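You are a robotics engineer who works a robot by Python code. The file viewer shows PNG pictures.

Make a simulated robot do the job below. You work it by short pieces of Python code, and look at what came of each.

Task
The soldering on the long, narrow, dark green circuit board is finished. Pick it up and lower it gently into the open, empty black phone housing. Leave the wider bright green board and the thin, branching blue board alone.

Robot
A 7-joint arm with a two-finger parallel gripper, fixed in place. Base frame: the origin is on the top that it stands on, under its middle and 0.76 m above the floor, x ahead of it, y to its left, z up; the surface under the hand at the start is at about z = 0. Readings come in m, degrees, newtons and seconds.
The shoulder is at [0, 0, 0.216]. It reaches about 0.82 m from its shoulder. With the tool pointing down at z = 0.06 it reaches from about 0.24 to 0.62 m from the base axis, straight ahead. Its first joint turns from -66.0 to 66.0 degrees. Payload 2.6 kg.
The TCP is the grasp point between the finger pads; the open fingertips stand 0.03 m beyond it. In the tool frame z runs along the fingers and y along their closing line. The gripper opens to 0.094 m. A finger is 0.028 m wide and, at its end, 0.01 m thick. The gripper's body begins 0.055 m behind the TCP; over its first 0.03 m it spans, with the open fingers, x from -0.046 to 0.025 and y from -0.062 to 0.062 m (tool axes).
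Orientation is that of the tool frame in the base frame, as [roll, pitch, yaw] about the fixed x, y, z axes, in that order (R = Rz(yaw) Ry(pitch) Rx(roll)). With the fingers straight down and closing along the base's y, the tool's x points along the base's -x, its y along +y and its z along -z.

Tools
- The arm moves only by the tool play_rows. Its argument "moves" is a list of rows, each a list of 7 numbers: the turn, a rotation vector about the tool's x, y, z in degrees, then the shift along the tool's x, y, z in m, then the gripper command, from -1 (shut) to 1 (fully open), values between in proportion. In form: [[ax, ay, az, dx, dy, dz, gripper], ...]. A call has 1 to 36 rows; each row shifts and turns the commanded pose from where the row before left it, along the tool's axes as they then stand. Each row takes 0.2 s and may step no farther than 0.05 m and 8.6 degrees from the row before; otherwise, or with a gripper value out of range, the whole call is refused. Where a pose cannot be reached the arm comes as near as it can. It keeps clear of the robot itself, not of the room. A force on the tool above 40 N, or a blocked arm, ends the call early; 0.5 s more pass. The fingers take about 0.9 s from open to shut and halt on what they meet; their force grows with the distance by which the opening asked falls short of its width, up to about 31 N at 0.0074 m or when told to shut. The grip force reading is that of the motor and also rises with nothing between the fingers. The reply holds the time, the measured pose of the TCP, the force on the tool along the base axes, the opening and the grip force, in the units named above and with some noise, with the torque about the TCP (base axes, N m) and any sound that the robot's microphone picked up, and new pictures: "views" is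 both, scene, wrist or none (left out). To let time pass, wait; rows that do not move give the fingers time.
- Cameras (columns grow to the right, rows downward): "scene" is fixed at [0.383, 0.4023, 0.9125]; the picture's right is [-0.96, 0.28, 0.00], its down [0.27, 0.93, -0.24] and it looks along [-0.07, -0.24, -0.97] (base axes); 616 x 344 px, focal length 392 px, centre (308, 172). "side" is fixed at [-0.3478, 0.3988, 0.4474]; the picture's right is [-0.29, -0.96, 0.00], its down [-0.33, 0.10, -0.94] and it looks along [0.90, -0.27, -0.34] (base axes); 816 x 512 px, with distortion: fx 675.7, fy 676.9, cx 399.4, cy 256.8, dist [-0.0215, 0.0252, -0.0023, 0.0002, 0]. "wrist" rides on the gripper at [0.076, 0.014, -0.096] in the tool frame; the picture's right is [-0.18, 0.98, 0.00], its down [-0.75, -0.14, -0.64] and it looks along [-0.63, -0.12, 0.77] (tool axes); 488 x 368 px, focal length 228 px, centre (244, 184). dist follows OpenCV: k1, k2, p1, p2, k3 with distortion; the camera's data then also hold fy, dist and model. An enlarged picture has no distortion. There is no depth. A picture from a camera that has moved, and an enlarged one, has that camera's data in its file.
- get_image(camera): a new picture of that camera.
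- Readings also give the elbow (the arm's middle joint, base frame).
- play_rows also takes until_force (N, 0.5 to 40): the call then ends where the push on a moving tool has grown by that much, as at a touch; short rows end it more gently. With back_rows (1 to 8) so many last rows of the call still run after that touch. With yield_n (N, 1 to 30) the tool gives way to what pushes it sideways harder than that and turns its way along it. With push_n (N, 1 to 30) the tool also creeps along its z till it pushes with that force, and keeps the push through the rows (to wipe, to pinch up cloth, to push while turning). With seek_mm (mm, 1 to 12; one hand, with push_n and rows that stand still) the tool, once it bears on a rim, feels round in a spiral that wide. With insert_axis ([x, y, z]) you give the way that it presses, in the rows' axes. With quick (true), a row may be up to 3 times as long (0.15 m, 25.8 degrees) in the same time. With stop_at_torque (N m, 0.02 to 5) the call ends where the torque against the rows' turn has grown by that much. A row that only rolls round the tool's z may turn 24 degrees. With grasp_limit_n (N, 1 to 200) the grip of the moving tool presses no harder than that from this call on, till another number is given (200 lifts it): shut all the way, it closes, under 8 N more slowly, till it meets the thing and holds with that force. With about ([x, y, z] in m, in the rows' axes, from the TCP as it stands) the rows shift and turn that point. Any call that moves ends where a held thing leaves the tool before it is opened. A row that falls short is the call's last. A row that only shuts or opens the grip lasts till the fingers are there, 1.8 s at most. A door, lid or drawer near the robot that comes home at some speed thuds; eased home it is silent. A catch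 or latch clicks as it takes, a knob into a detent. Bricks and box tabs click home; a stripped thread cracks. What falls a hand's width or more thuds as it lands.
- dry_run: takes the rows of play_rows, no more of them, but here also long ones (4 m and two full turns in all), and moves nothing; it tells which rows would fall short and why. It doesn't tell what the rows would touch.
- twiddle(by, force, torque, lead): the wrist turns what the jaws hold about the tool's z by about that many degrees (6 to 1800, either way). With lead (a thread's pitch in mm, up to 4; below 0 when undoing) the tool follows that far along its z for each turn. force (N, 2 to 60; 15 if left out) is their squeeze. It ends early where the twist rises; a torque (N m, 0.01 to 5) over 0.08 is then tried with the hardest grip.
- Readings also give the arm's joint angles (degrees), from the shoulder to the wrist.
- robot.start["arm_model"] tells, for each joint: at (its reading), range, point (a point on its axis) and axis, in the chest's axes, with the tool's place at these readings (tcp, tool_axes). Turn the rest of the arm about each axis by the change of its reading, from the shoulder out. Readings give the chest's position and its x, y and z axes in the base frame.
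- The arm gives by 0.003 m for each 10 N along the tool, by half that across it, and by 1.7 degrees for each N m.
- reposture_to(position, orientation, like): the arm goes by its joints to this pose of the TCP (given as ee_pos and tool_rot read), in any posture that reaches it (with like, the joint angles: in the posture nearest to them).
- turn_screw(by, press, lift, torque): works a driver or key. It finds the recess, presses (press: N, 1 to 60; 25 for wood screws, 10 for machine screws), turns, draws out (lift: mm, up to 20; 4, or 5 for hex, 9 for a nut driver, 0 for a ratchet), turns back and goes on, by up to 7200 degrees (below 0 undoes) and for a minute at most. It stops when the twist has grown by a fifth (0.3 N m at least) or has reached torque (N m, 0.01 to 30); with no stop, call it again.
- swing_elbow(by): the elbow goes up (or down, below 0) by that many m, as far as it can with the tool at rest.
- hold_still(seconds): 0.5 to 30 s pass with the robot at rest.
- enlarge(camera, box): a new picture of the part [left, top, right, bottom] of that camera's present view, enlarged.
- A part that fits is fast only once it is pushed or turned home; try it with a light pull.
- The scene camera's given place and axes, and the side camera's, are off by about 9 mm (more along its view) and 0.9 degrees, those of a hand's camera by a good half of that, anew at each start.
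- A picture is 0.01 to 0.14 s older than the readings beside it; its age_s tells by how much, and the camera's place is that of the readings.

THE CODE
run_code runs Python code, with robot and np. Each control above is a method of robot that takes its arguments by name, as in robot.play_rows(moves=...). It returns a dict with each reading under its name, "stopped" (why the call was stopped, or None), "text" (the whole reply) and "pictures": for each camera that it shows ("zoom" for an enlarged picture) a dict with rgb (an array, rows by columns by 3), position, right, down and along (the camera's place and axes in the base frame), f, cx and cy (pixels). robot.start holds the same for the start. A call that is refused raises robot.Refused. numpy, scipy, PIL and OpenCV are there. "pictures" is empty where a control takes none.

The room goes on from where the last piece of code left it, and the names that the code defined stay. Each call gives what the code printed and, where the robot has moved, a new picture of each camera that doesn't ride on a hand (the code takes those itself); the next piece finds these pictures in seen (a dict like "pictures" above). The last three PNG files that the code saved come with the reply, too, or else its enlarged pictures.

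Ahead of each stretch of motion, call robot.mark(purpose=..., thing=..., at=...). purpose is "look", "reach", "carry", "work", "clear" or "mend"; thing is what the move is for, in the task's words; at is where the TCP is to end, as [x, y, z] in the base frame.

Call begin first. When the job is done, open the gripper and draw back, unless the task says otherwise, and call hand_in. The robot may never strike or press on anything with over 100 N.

Request:
begin()

```text
The code runs in /workdir/runs/start0.
clock: 0.0
ee_pos: [0.3205, 0.3559, 0.2623]
tool_rot: [-180.0, 0.0, 179.9]
force: [-0.3, 0.2, -0.8]
wrist_torque: [0.02, 0.0, -0.04]
gripper_width: 0.0944
grip_force: 0.1
joint angles: [-48.1, 27.5, 0.1, 70.4, -30.2, 98.6, 18.0]
elbow: [0.1145, 0.1273, 0.4787]
chest position: [0.0001, -0.0007, 0.2159]
chest axes: [[1.0, 0.0002, 0.0], [-0.0002, 1.0, 0.0], [0.0, 0.0, 1.0]]
at 0 s; pictures: scene, side
```

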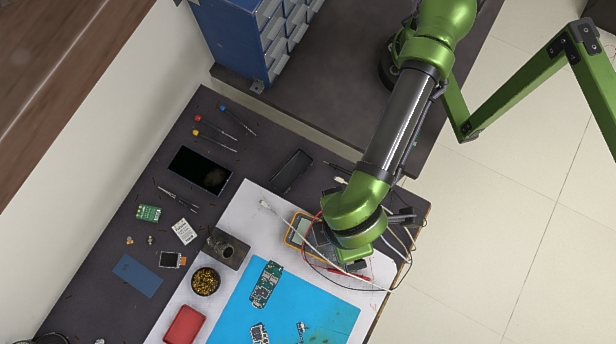

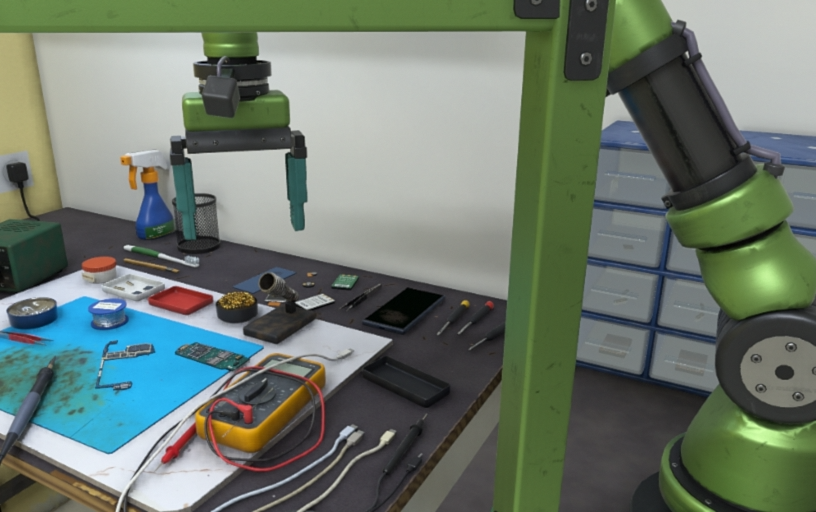

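```python
print(robot.start.keys())
print(robot.start['arm_model'])
from PIL import Image
def save(p,name,scale=1):
    im=Image.fromarray(np.asarray(p['rgb']).astype('uint8'))
    if scale!=1: im=im.resize((int(im.width*scale),int(im.height*scale)),Image.LANCZOS)
    im.save(name)
def cd(p): return {k:v for k,v in p.items() if k!='rgb'}
z1=robot.enlarge(camera='scene',box=[220,240,320,330])
print(z1['text']); z1=z1['pictures']['zoom']; print(cd(z1), z1['rgb'].shape)
z2=robot.enlarge(camera='scene',box=[245,130,345,210])['pictures']['zoom']
w0=robot.get_image(camera='wrist')['pictures']['wrist']
print(cd(w0))
save(z1,'a.png');save(z2,'b.png');save(w0,'c.png',2)
```

```text
dict_keys(['stopped', 'text', 'clock', 'ee_pos', 'tool_rot', 'force', 'wrist_torque', 'gripper_width', 'grip_force', 'joint angles', 'elbow', 'chest position', 'chest axes', 'pictures', 'arm_model'])
{'at': [-48.06, 27.5, 0.09, 70.44, -30.21, 98.57, 17.97], 'range': [[-64.0, 64.0], [-84.0, 118.0], [-147.0, 147.0], [2.0, 147.0], [-164.0, 164.0], [-164.0, 164.0], [-172.0, 172.0]], 'point': [[0.0, 0.0, -0.116], [0.0, 0.0, 0.0], [0.0287, 0.0319, 0.0825], [0.1121, 0.1249, 0.2621], [0.1803, 0.2009, 0.276], [0.3196, 0.3564, 0.2468], [0.3196, 0.3564, 0.1818]], 'axis': [[0.0, 0.0, -1.0], [-0.7439, 0.6683, 0.0], [0.3087, 0.3435, 0.887], [-0.7448, 0.6673, 0.0007], [0.6608, 0.7377, -0.1382], [-0.2672, 0.8237, -0.5001], [0.0002, 0.0002, -1.0]], 'slides': [False, False, False, False, False, False, False], 'tcp': [0.3196, 0.3564, 0.0468], 'tool_axes': [[-1.0, -0.0002, -0.0002], [-0.0002, 1.0, 0.0002], [0.0002, 0.0002, -1.0]]}
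3.82 times; it has an f, cx and cy of its own
{'position': array([0.383 , 0.4023, 0.9125]), 'right': array([-0.9603,  0.2791,  0.    ]), 'down': array([ 0.2706,  0.931 , -0.2449]), 'along': array([-0.0683, -0.2351, -0.9696]), 'f': 1498.7, 'cx': 453.2, 'cy': -259.9, 'age_s': 0.04} (344, 616, 3)
{'position': array([0.2442, 0.3708, 0.3592]), 'right': array([ 1.832e-01,  9.831e-01, -3.000e-04]), 'down': array([ 0.7533, -0.1402,  0.6427]), 'along': array([ 0.6317, -0.118 , -0.7662]), 'f': 227.8, 'cx': 244.0, 'cy': 184.0, 'age_s': 0.049}
at 0 s; pictures: a.png, b.png, c.png
```

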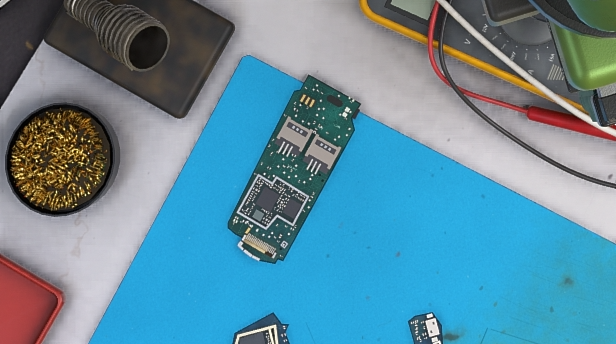

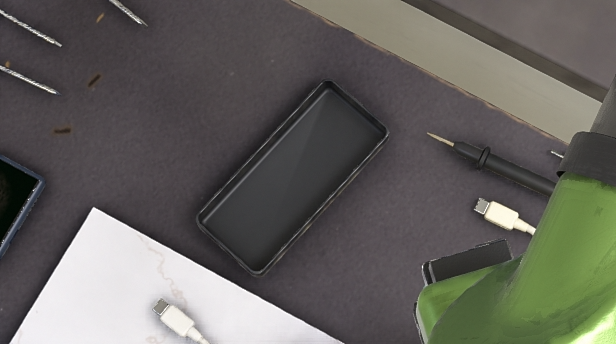

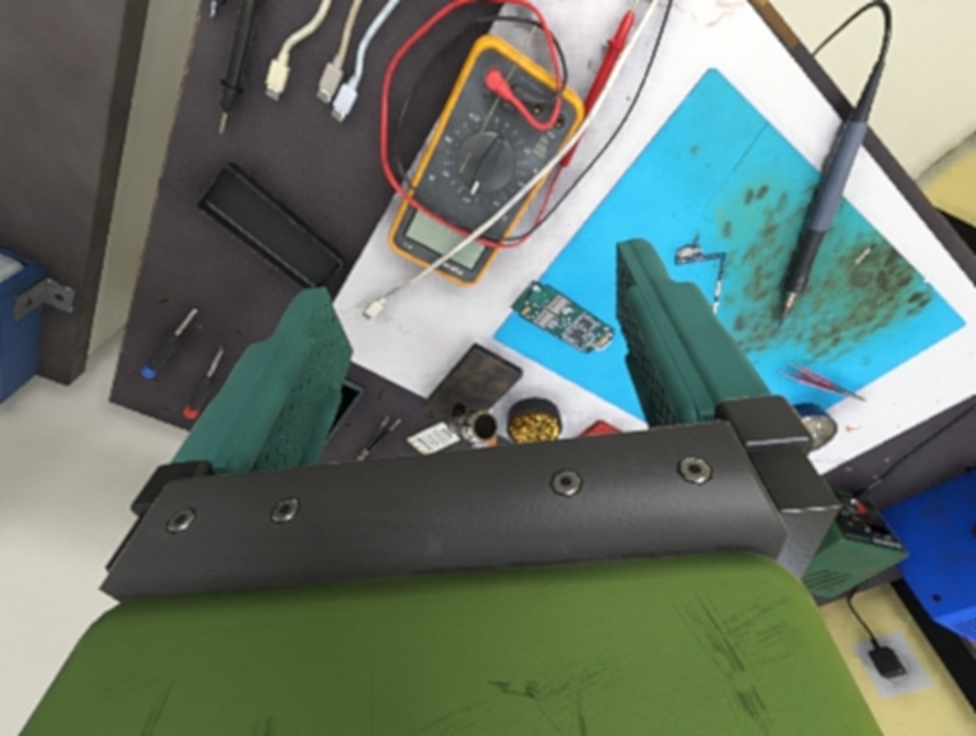

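```python
z3=robot.enlarge(camera='side',box=[145,315,281,400])['pictures']['zoom']
z4=robot.enlarge(camera='side',box=[338,338,474,423])['pictures']['zoom']
z5=robot.enlarge(camera='wrist',box=[240,125,322,187])['pictures']['zoom']
z6=robot.enlarge(camera='wrist',box=[90,75,182,150])['pictures']['zoom']
for z in (z2,z3,z4,z5,z6): print(cd(z),z['rgb'].shape)
save(z3,'a.png');save(z4,'b.png');save(z5,'c.png',2)
```

```text
{'position': array([0.383 , 0.4023, 0.9125]), 'right': array([-0.9603,  0.2791,  0.    ]), 'down': array([ 0.2706,  0.931 , -0.2449]), 'along': array([-0.0683, -0.2351, -0.9696]), 'f': 1686.0, 'cx': 363.9, 'cy': 180.6, 'age_s': 0.04} (344, 616, 3)
{'position': array([-0.3478,  0.3988,  0.4474]), 'right': array([-0.2886, -0.9574,  0.    ]), 'down': array([-0.328 ,  0.0989, -0.9395]), 'along': array([ 0.8995, -0.2712, -0.3426]), 'f': 4025.5, 'cx': 1522.2, 'cy': -347.0, 'age_s': 0.051} (510, 816, 3)
{'position': array([-0.3478,  0.3988,  0.4474]), 'right': array([-0.2886, -0.9574,  0.    ]), 'down': array([-0.328 ,  0.0989, -0.9395]), 'along': array([ 0.8995, -0.2712, -0.3426]), 'f': 4041.0, 'cx': 368.5, 'cy': -485.5, 'age_s': 0.051} (510, 816, 3)
{'position': array([0.2442, 0.3708, 0.3592]), 'right': array([ 1.832e-01,  9.831e-01, -3.000e-04]), 'down': array([ 0.7533, -0.1402,  0.6427]), 'along': array([ 0.6317, -0.118 , -0.7662]), 'f': 1352.2, 'cx': 24.4, 'cy': 350.2, 'age_s': 0.049} (368, 488, 3)
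{'position': array([0.2442, 0.3708, 0.3592]), 'right': array([ 1.832e-01,  9.831e-01, -3.000e-04]), 'down': array([ 0.7533, -0.1402,  0.6427]), 'along': array([ 0.6317, -0.118 , -0.7662]), 'f': 1117.8, 'cx': 773.9, 'cy': 534.8, 'age_s': 0.049} (368, 488, 3)
at 0 s; pictures: a.png, b.png, c.png
```

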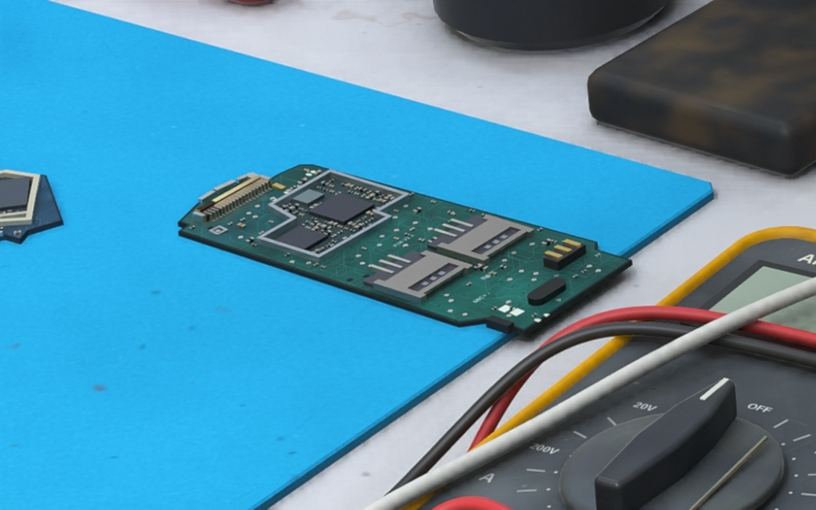

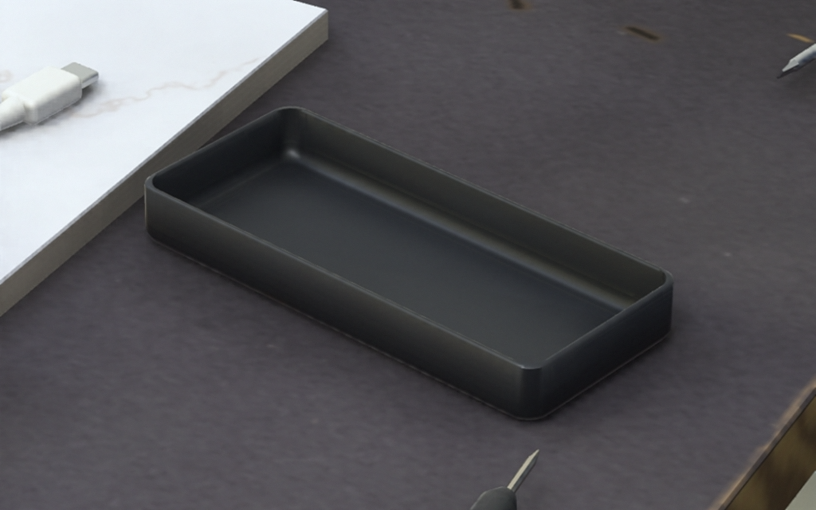

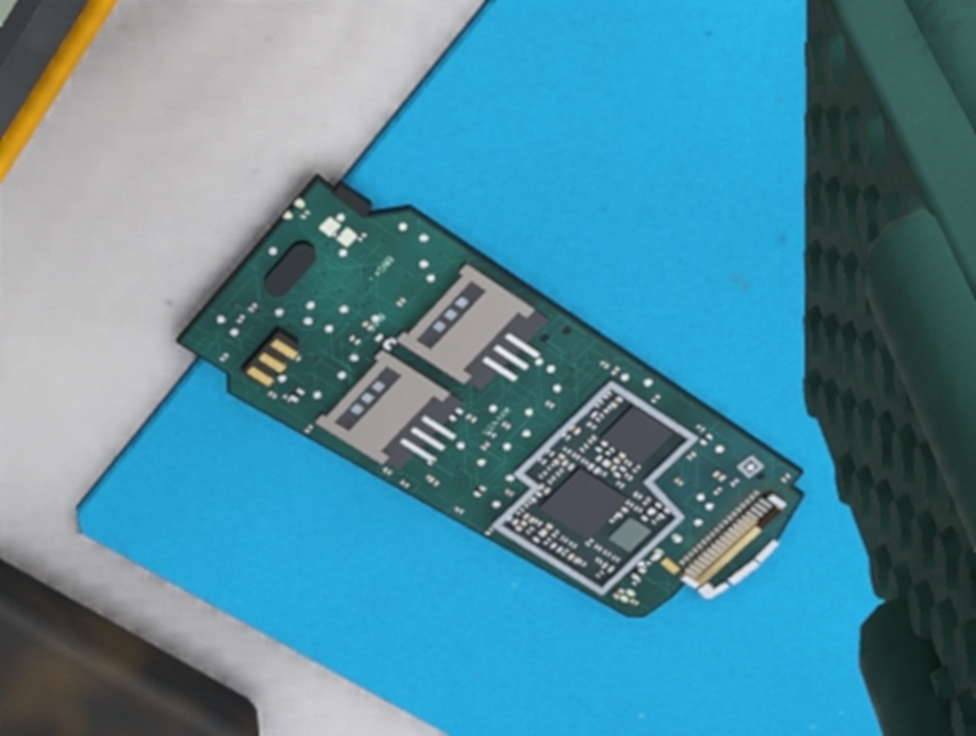

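```python
def ray(p,u,v):
    d=p['along']+p['right']*(u-p['cx'])/p['f']+p['down']*(v-p['cy'])/p['f']
    return np.array(p['position']),d/np.linalg.norm(d)
def onz(p,u,v,z):
    o,d=ray(p,u,v); return o+d*(z-o[2])/d[2]
def proj(p,X):
    d=np.array(X)-p['position']; return np.array([p['cx']+p['f']*(d@p['right'])/(d@p['along']),p['cy']+p['f']*(d@p['down'])/(d@p['along'])])
def tri(obs):
    A=np.zeros((3,3));b=np.zeros(3);rs=[]
    for p,u,v in obs:
        o,d=ray(p,u,v);M=np.eye(3)-np.outer(d,d);A+=M;b+=M@o;rs.append((o,M))
    X=np.linalg.solve(A,b)
    return X,[round(float(np.linalg.norm(M@(X-o))),4) for o,M in rs]
np.set_printoptions(precision=4,suppress=True)
# board corners
print('A',tri([(z1,361,102),(z3,524,330),(z5,318/2,177/2)]))
print('B',tri([(z1,308,74),(z3,632,259),(z5,178/2,341/2)]))
print('C',tri([(z1,281,260),(z3,179,229),(z5,803/2,471/2)]))
print('mat',tri([(z1,245,55),(z3,712,185),(z5,77/2,518/2)]))
save(z6,'a.png',2); save(z2,'b.png',2); save(z1,'c.png',2)
```

```text
A (array([0.433 , 0.3787, 0.0217]), [0.0014, 0.0055, 0.0056])
B (array([0.4574, 0.3548, 0.0216]), [0.0005, 0.0048, 0.0048])
C (array([0.499 , 0.4481, 0.0208]), [0.0018, 0.0065, 0.0079])
mat (array([0.4891, 0.3341, 0.02  ]), [0.0005, 0.0048, 0.0046])
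at 0 s; pictures: a.png, b.png, c.png
```

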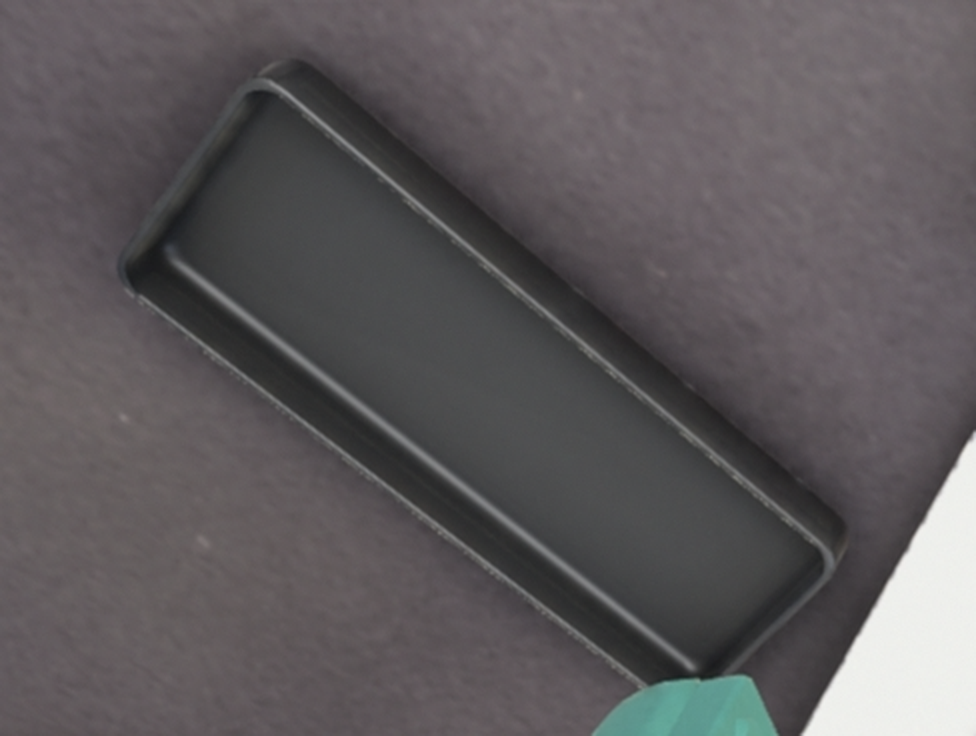

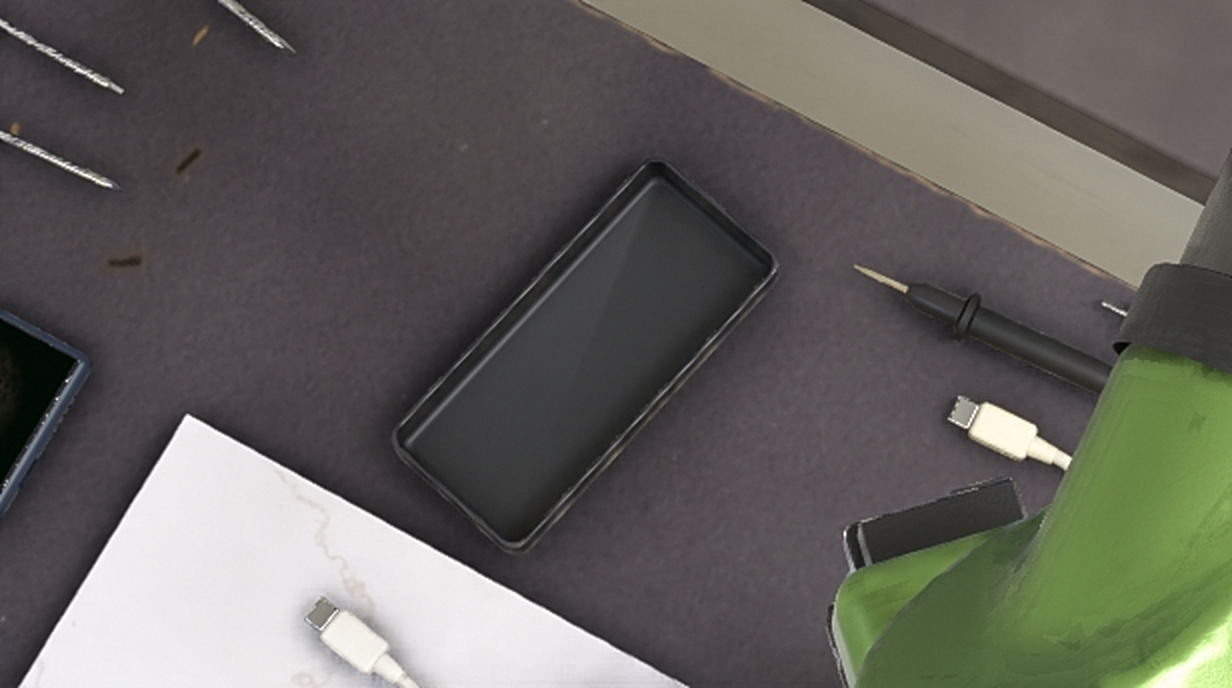

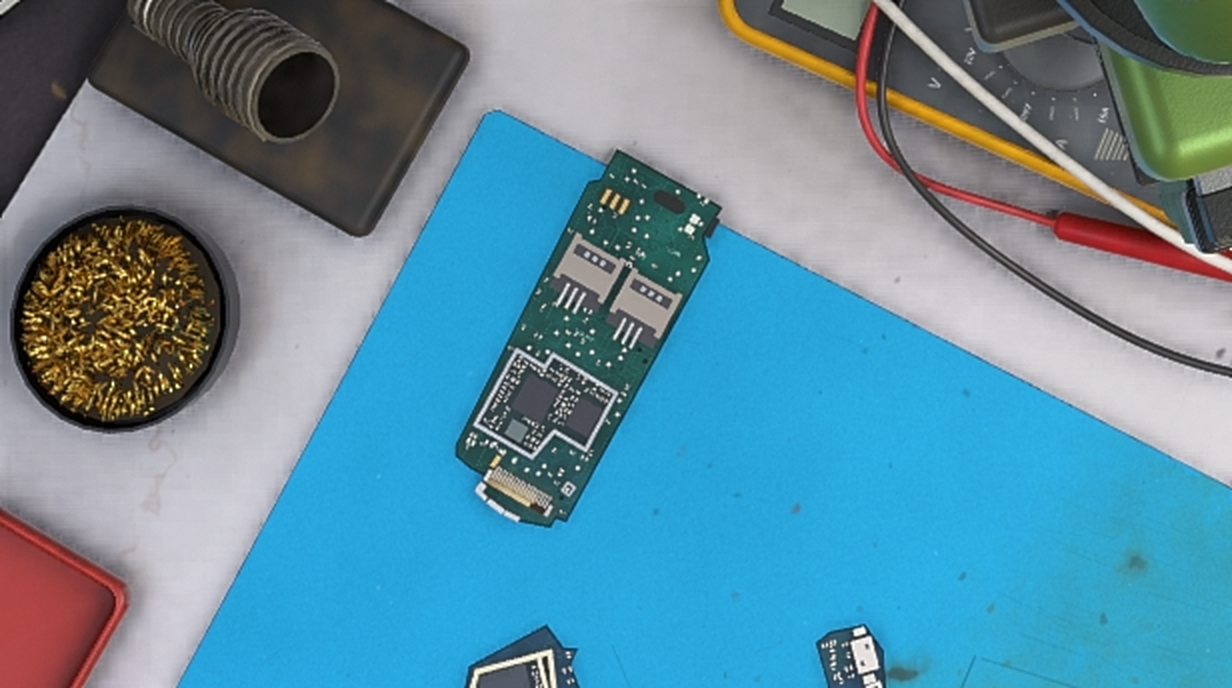

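```python
H={}
H['nr']=tri([(z2,779/2,267/2),(z4,532,369),(z6,255/2,80/2)])
H['nl']=tri([(z2,655/2,158/2),(z4,673,275),(z6,118/2,275/2)])
H['fr']=tri([(z2,515/2,550/2),(z4,146,181),(z6,836/2,562/2)])
H['fl']=tri([(z2,392/2,440/2),(z4,291,107)])
for k,v in H.items(): print(k,v)
print('slab',tri([(z2,187/2,414/2),(z4,327,10)]))
z7=robot.enlarge(camera='side',box=[150,130,340,250])['pictures']['zoom']
z8=robot.enlarge(camera='wrist',box=[290,105,400,225])['pictures']['zoom']
z9=robot.enlarge(camera='wrist',box=[80,130,190,250])['pictures']['zoom']
save(z7,'a.png',1.5);save(z8,'b.png',2);save(z9,'c.png',2)
for s in (-1,1):
  for x in (-.014,.014):
    for t in (0,.01):
        X=np.array([0.3205+x,0.3559+s*(0.0472+t),0.2323]); print(X,proj(z7,X)*1.5,proj(z8,X)*2,proj(z9,X)*2)
```

```text
nr (array([0.3028, 0.1671, 0.0184]), [0.0049, 0.0023, 0.0039])
nl (array([0.3264, 0.1287, 0.0184]), [0.0054, 0.0018, 0.0038])
fr (array([0.3912, 0.2231, 0.0216]), [0.0029, 0.0025, 0.0017])
fl (array([0.4141, 0.1844, 0.0207]), [0.0025, 0.0025])
slab (array([0.4662, 0.1607, 0.0157]), [0.0028, 0.0028])
[0.3065 0.3087 0.2323] [954.862  672.3639] [-612.9381  232.9371] [675.0619  79.5371]
[0.3065 0.2987 0.2323] [1017.2263  666.7122] [-703.6911  248.4846] [584.3089  95.0846]
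[0.3345 0.3087 0.2323] [928.7242 621.5388] [-515.8823  442.8467] [772.1177 289.4467]
[0.3345 0.2987 0.2323] [988.9896 616.2792] [-597.4777  455.1831] [690.5223 301.7831]
[0.3065 0.4031 0.2323] [340.9279 728.0009] [323.2574  72.5514] [1611.2574  -80.8486]
[0.3065 0.4131 0.2323] [273.0956 734.1482] [431.7147  53.9709] [1719.7147  -99.4291]
[0.3345 0.4031 0.2323] [336.3468 673.2378] [317.4438 316.8555] [1605.4438  163.4555]
[0.3345 0.4131 0.2323] [270.9957 678.9412] [413.0047 302.4075] [1701.0047  149.0075]
at 0 s; pictures: a.png, b.png, c.png
```

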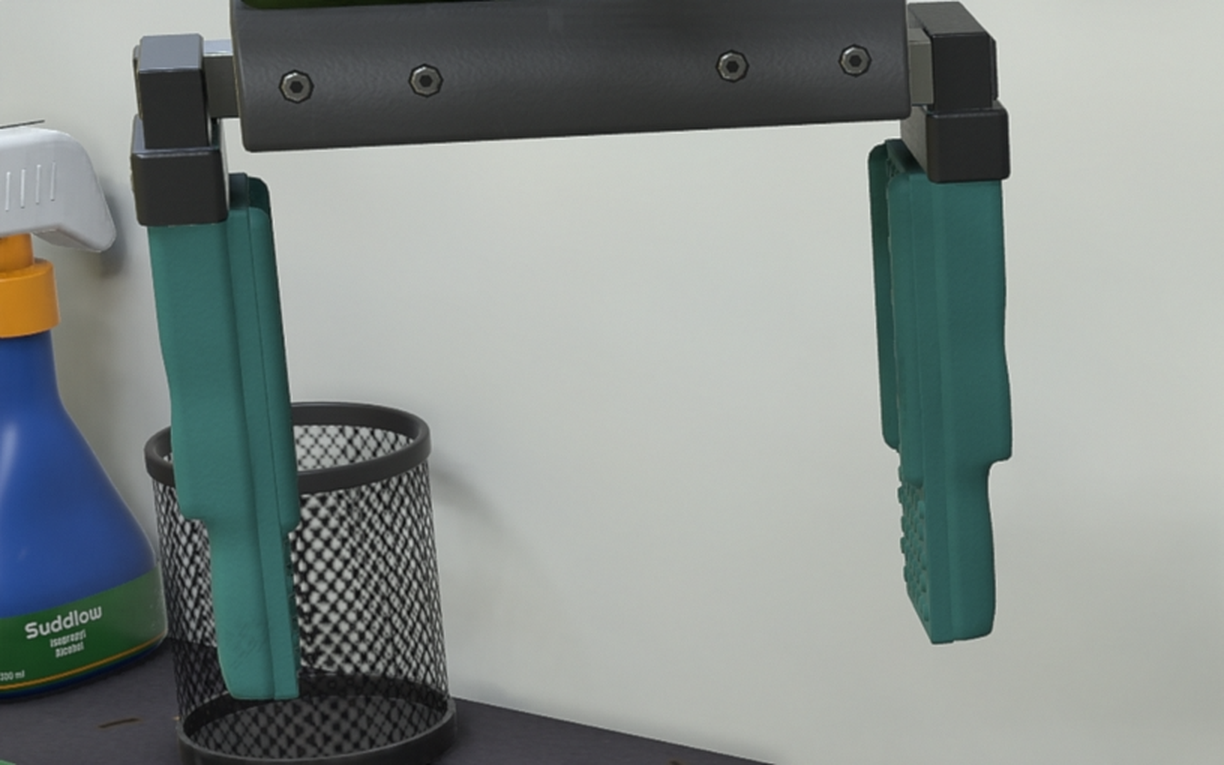

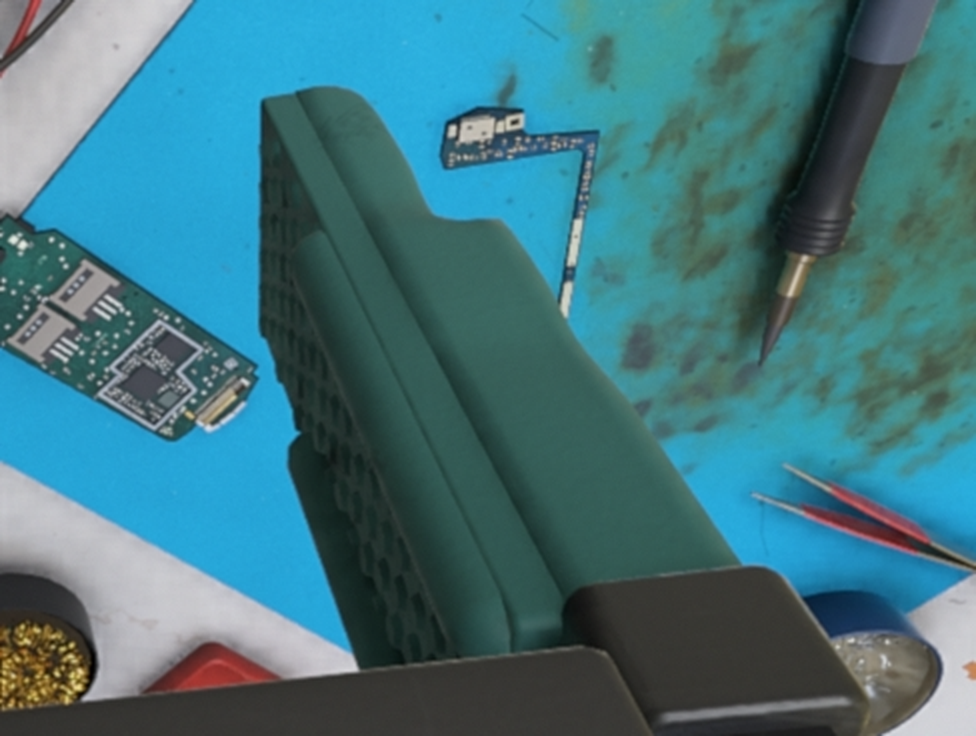

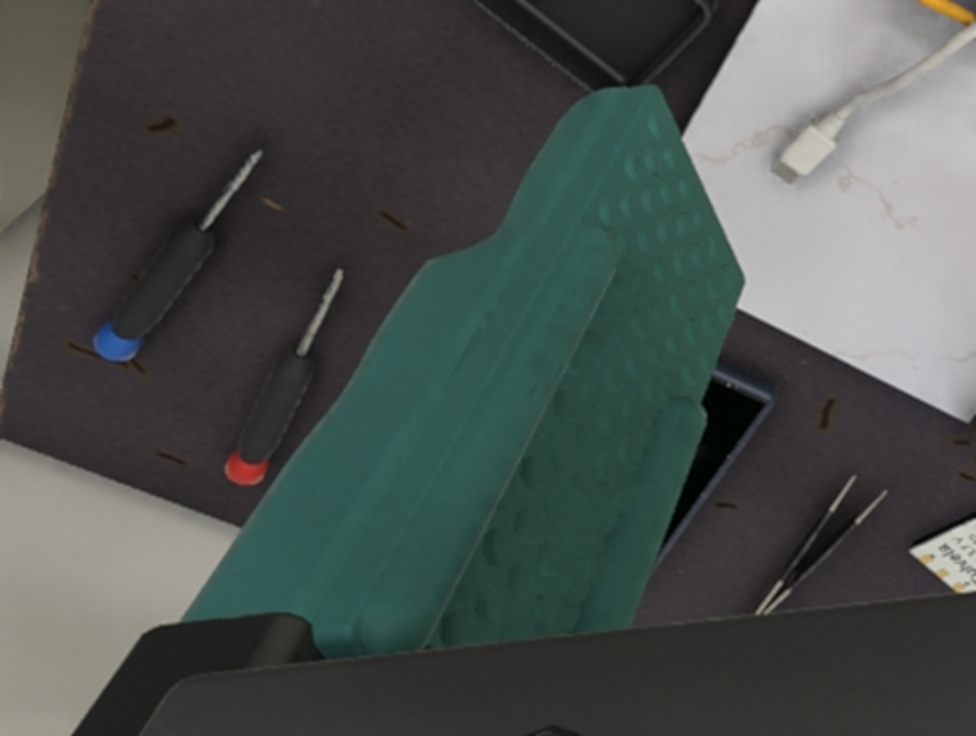

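```python
def Z(cam,box): return robot.enlarge(camera=cam,box=[int(b) for b in box])['pictures']['zoom']
s1=Z('scene',[150,110,310,220]); 
d1=Z('side',[330,270,500,376])
d2=Z('side',[0,330,200,460])
save(s1,'a.png',2);save(d1,'b.png',1.5);save(d2,'c.png',1.5)
```

```text
at 0 s; pictures: a.png, b.png, c.png
```

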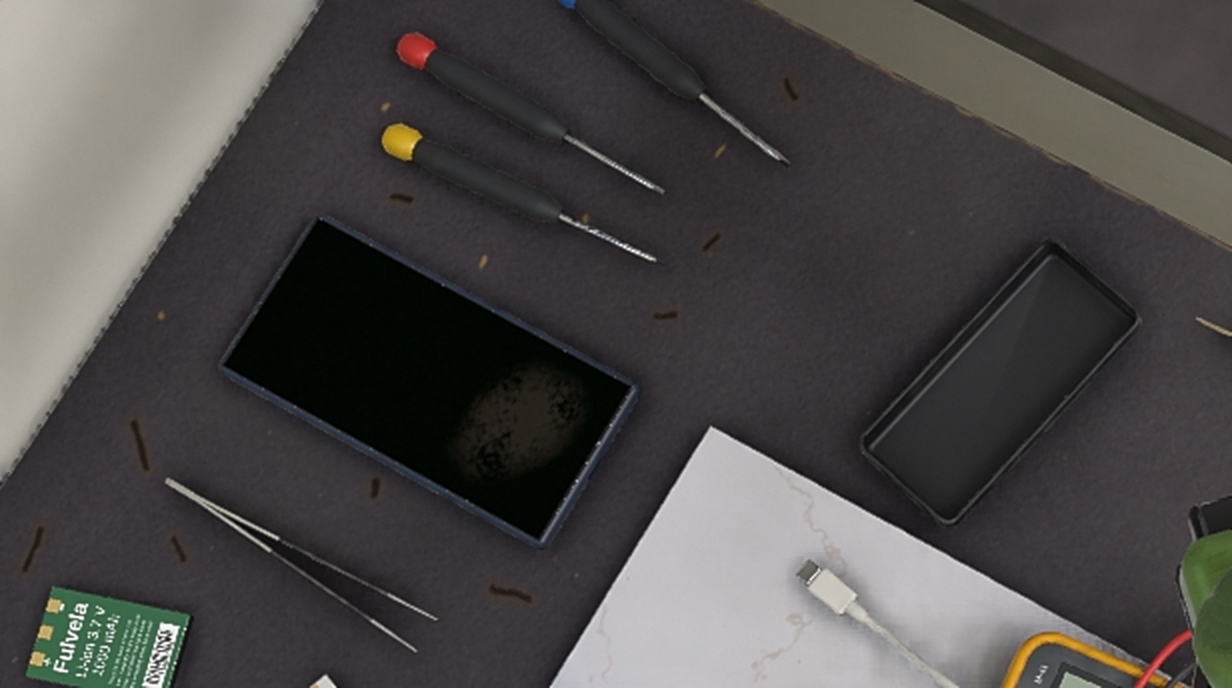

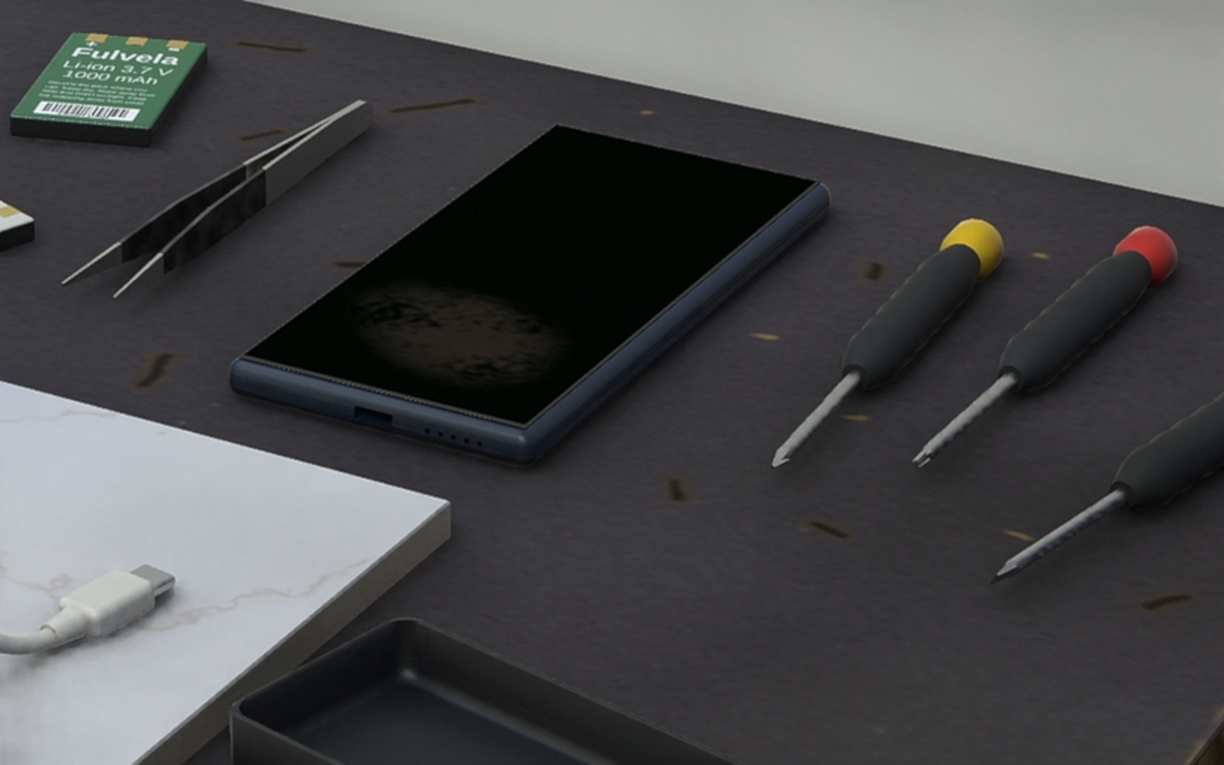

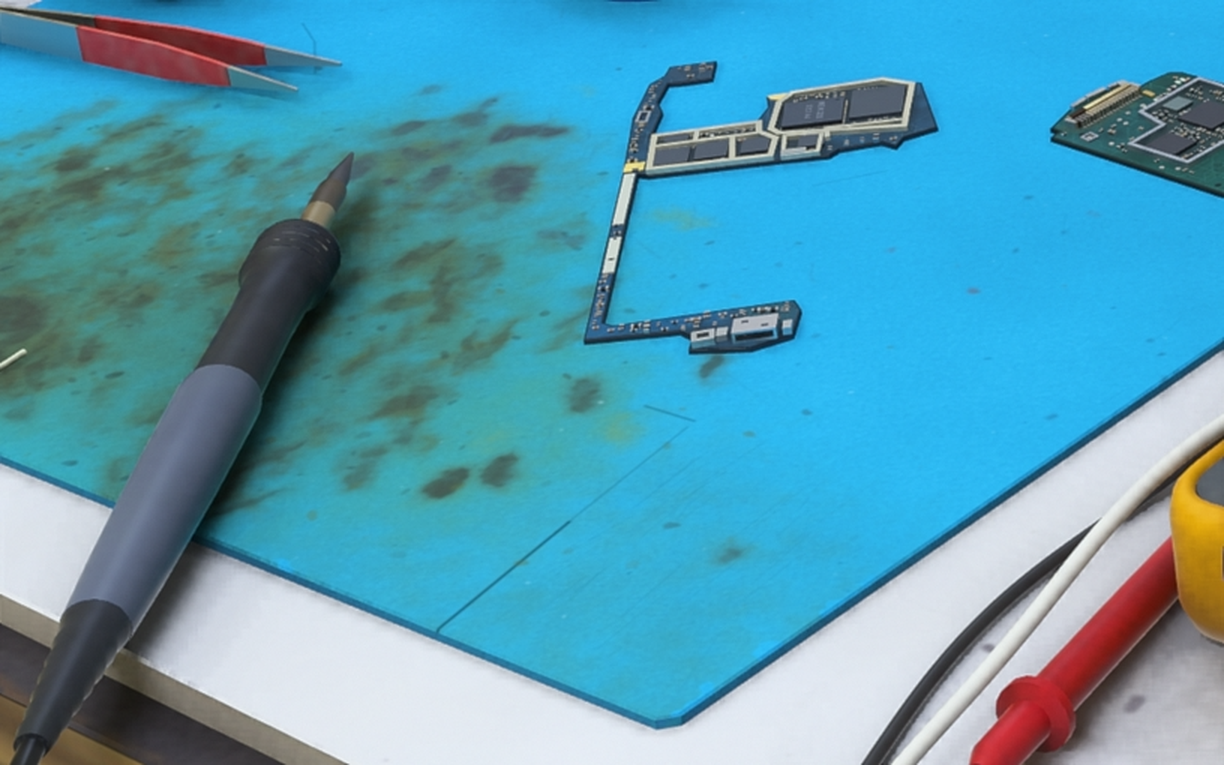

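```python
s2=Z('scene',[270,285,375,344]); 
w1=Z('wrist',[325,15,425,90])
w2=Z('wrist',[95,10,195,85])
save(s2,'a.png',2);save(w1,'b.png',2);save(w2,'c.png',2)
```

```text
at 0 s; pictures: a.png, b.png, c.png
```

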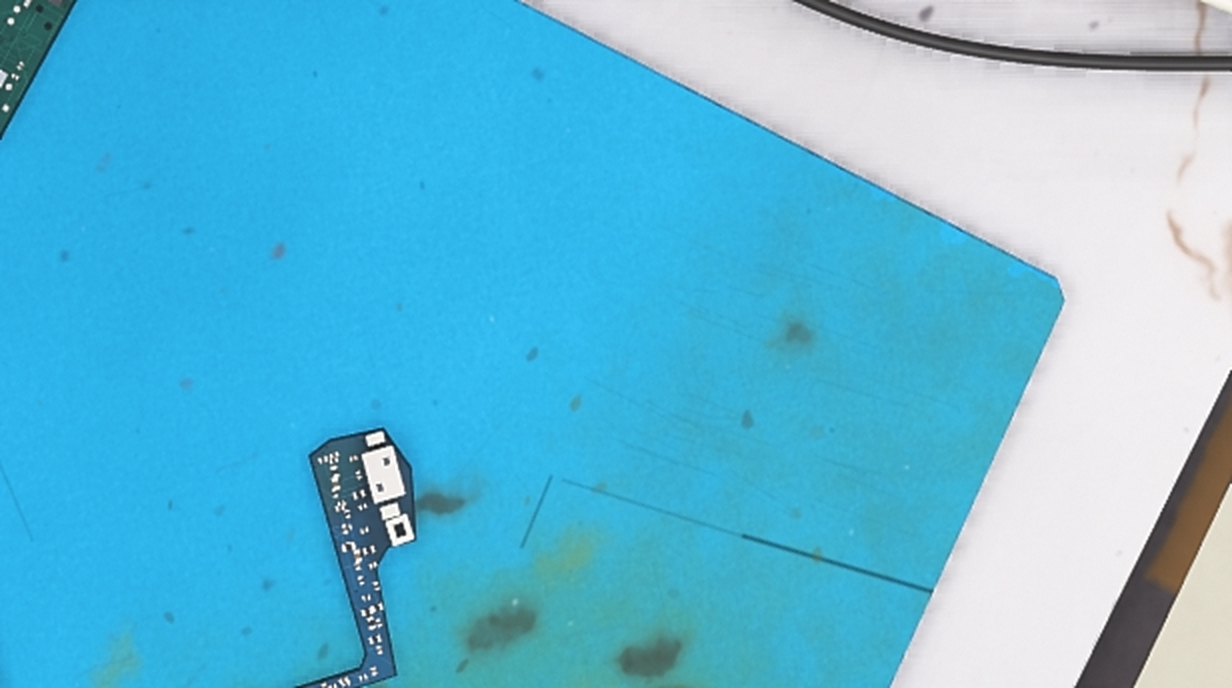

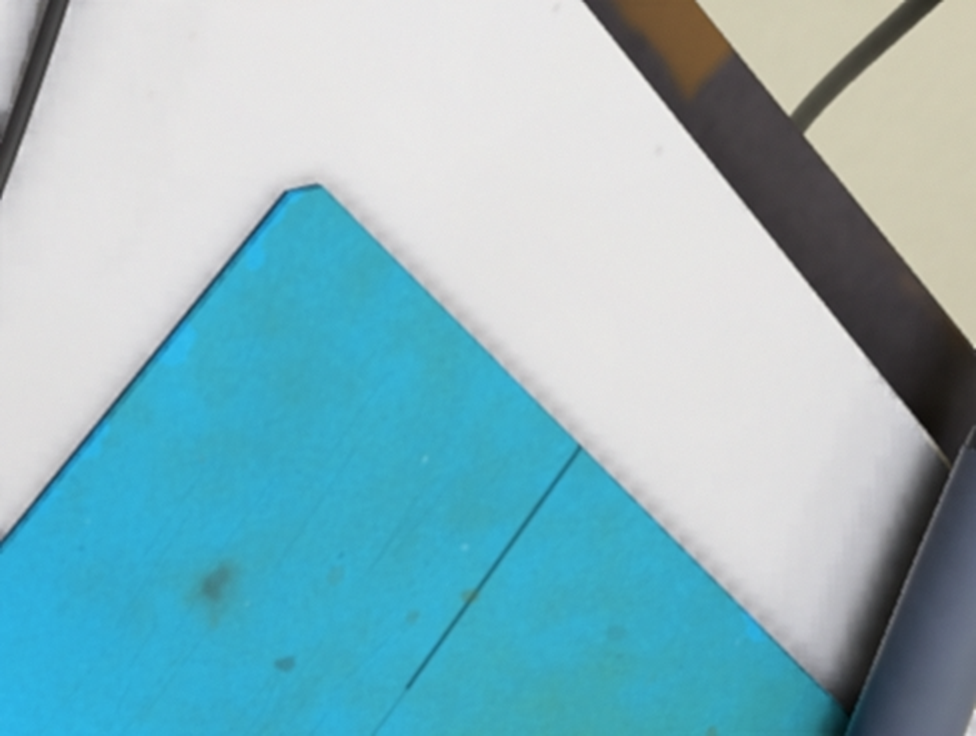

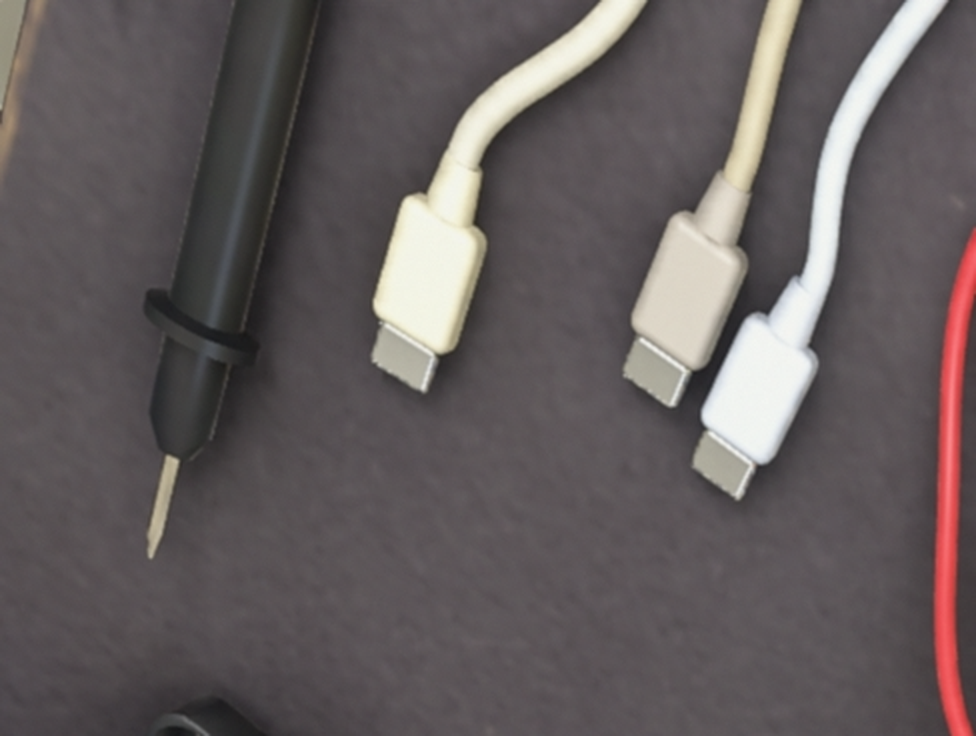

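```python
d3=Z('side',[0,200,280,375])
w3=Z('wrist',[60,205,180,295])
w4=Z('wrist',[260,195,380,285])
save(d3,'a.png',1.5);save(w3,'b.png',2);save(w4,'c.png',2)
```

```text
at 0 s; pictures: a.png, b.png, c.png
```

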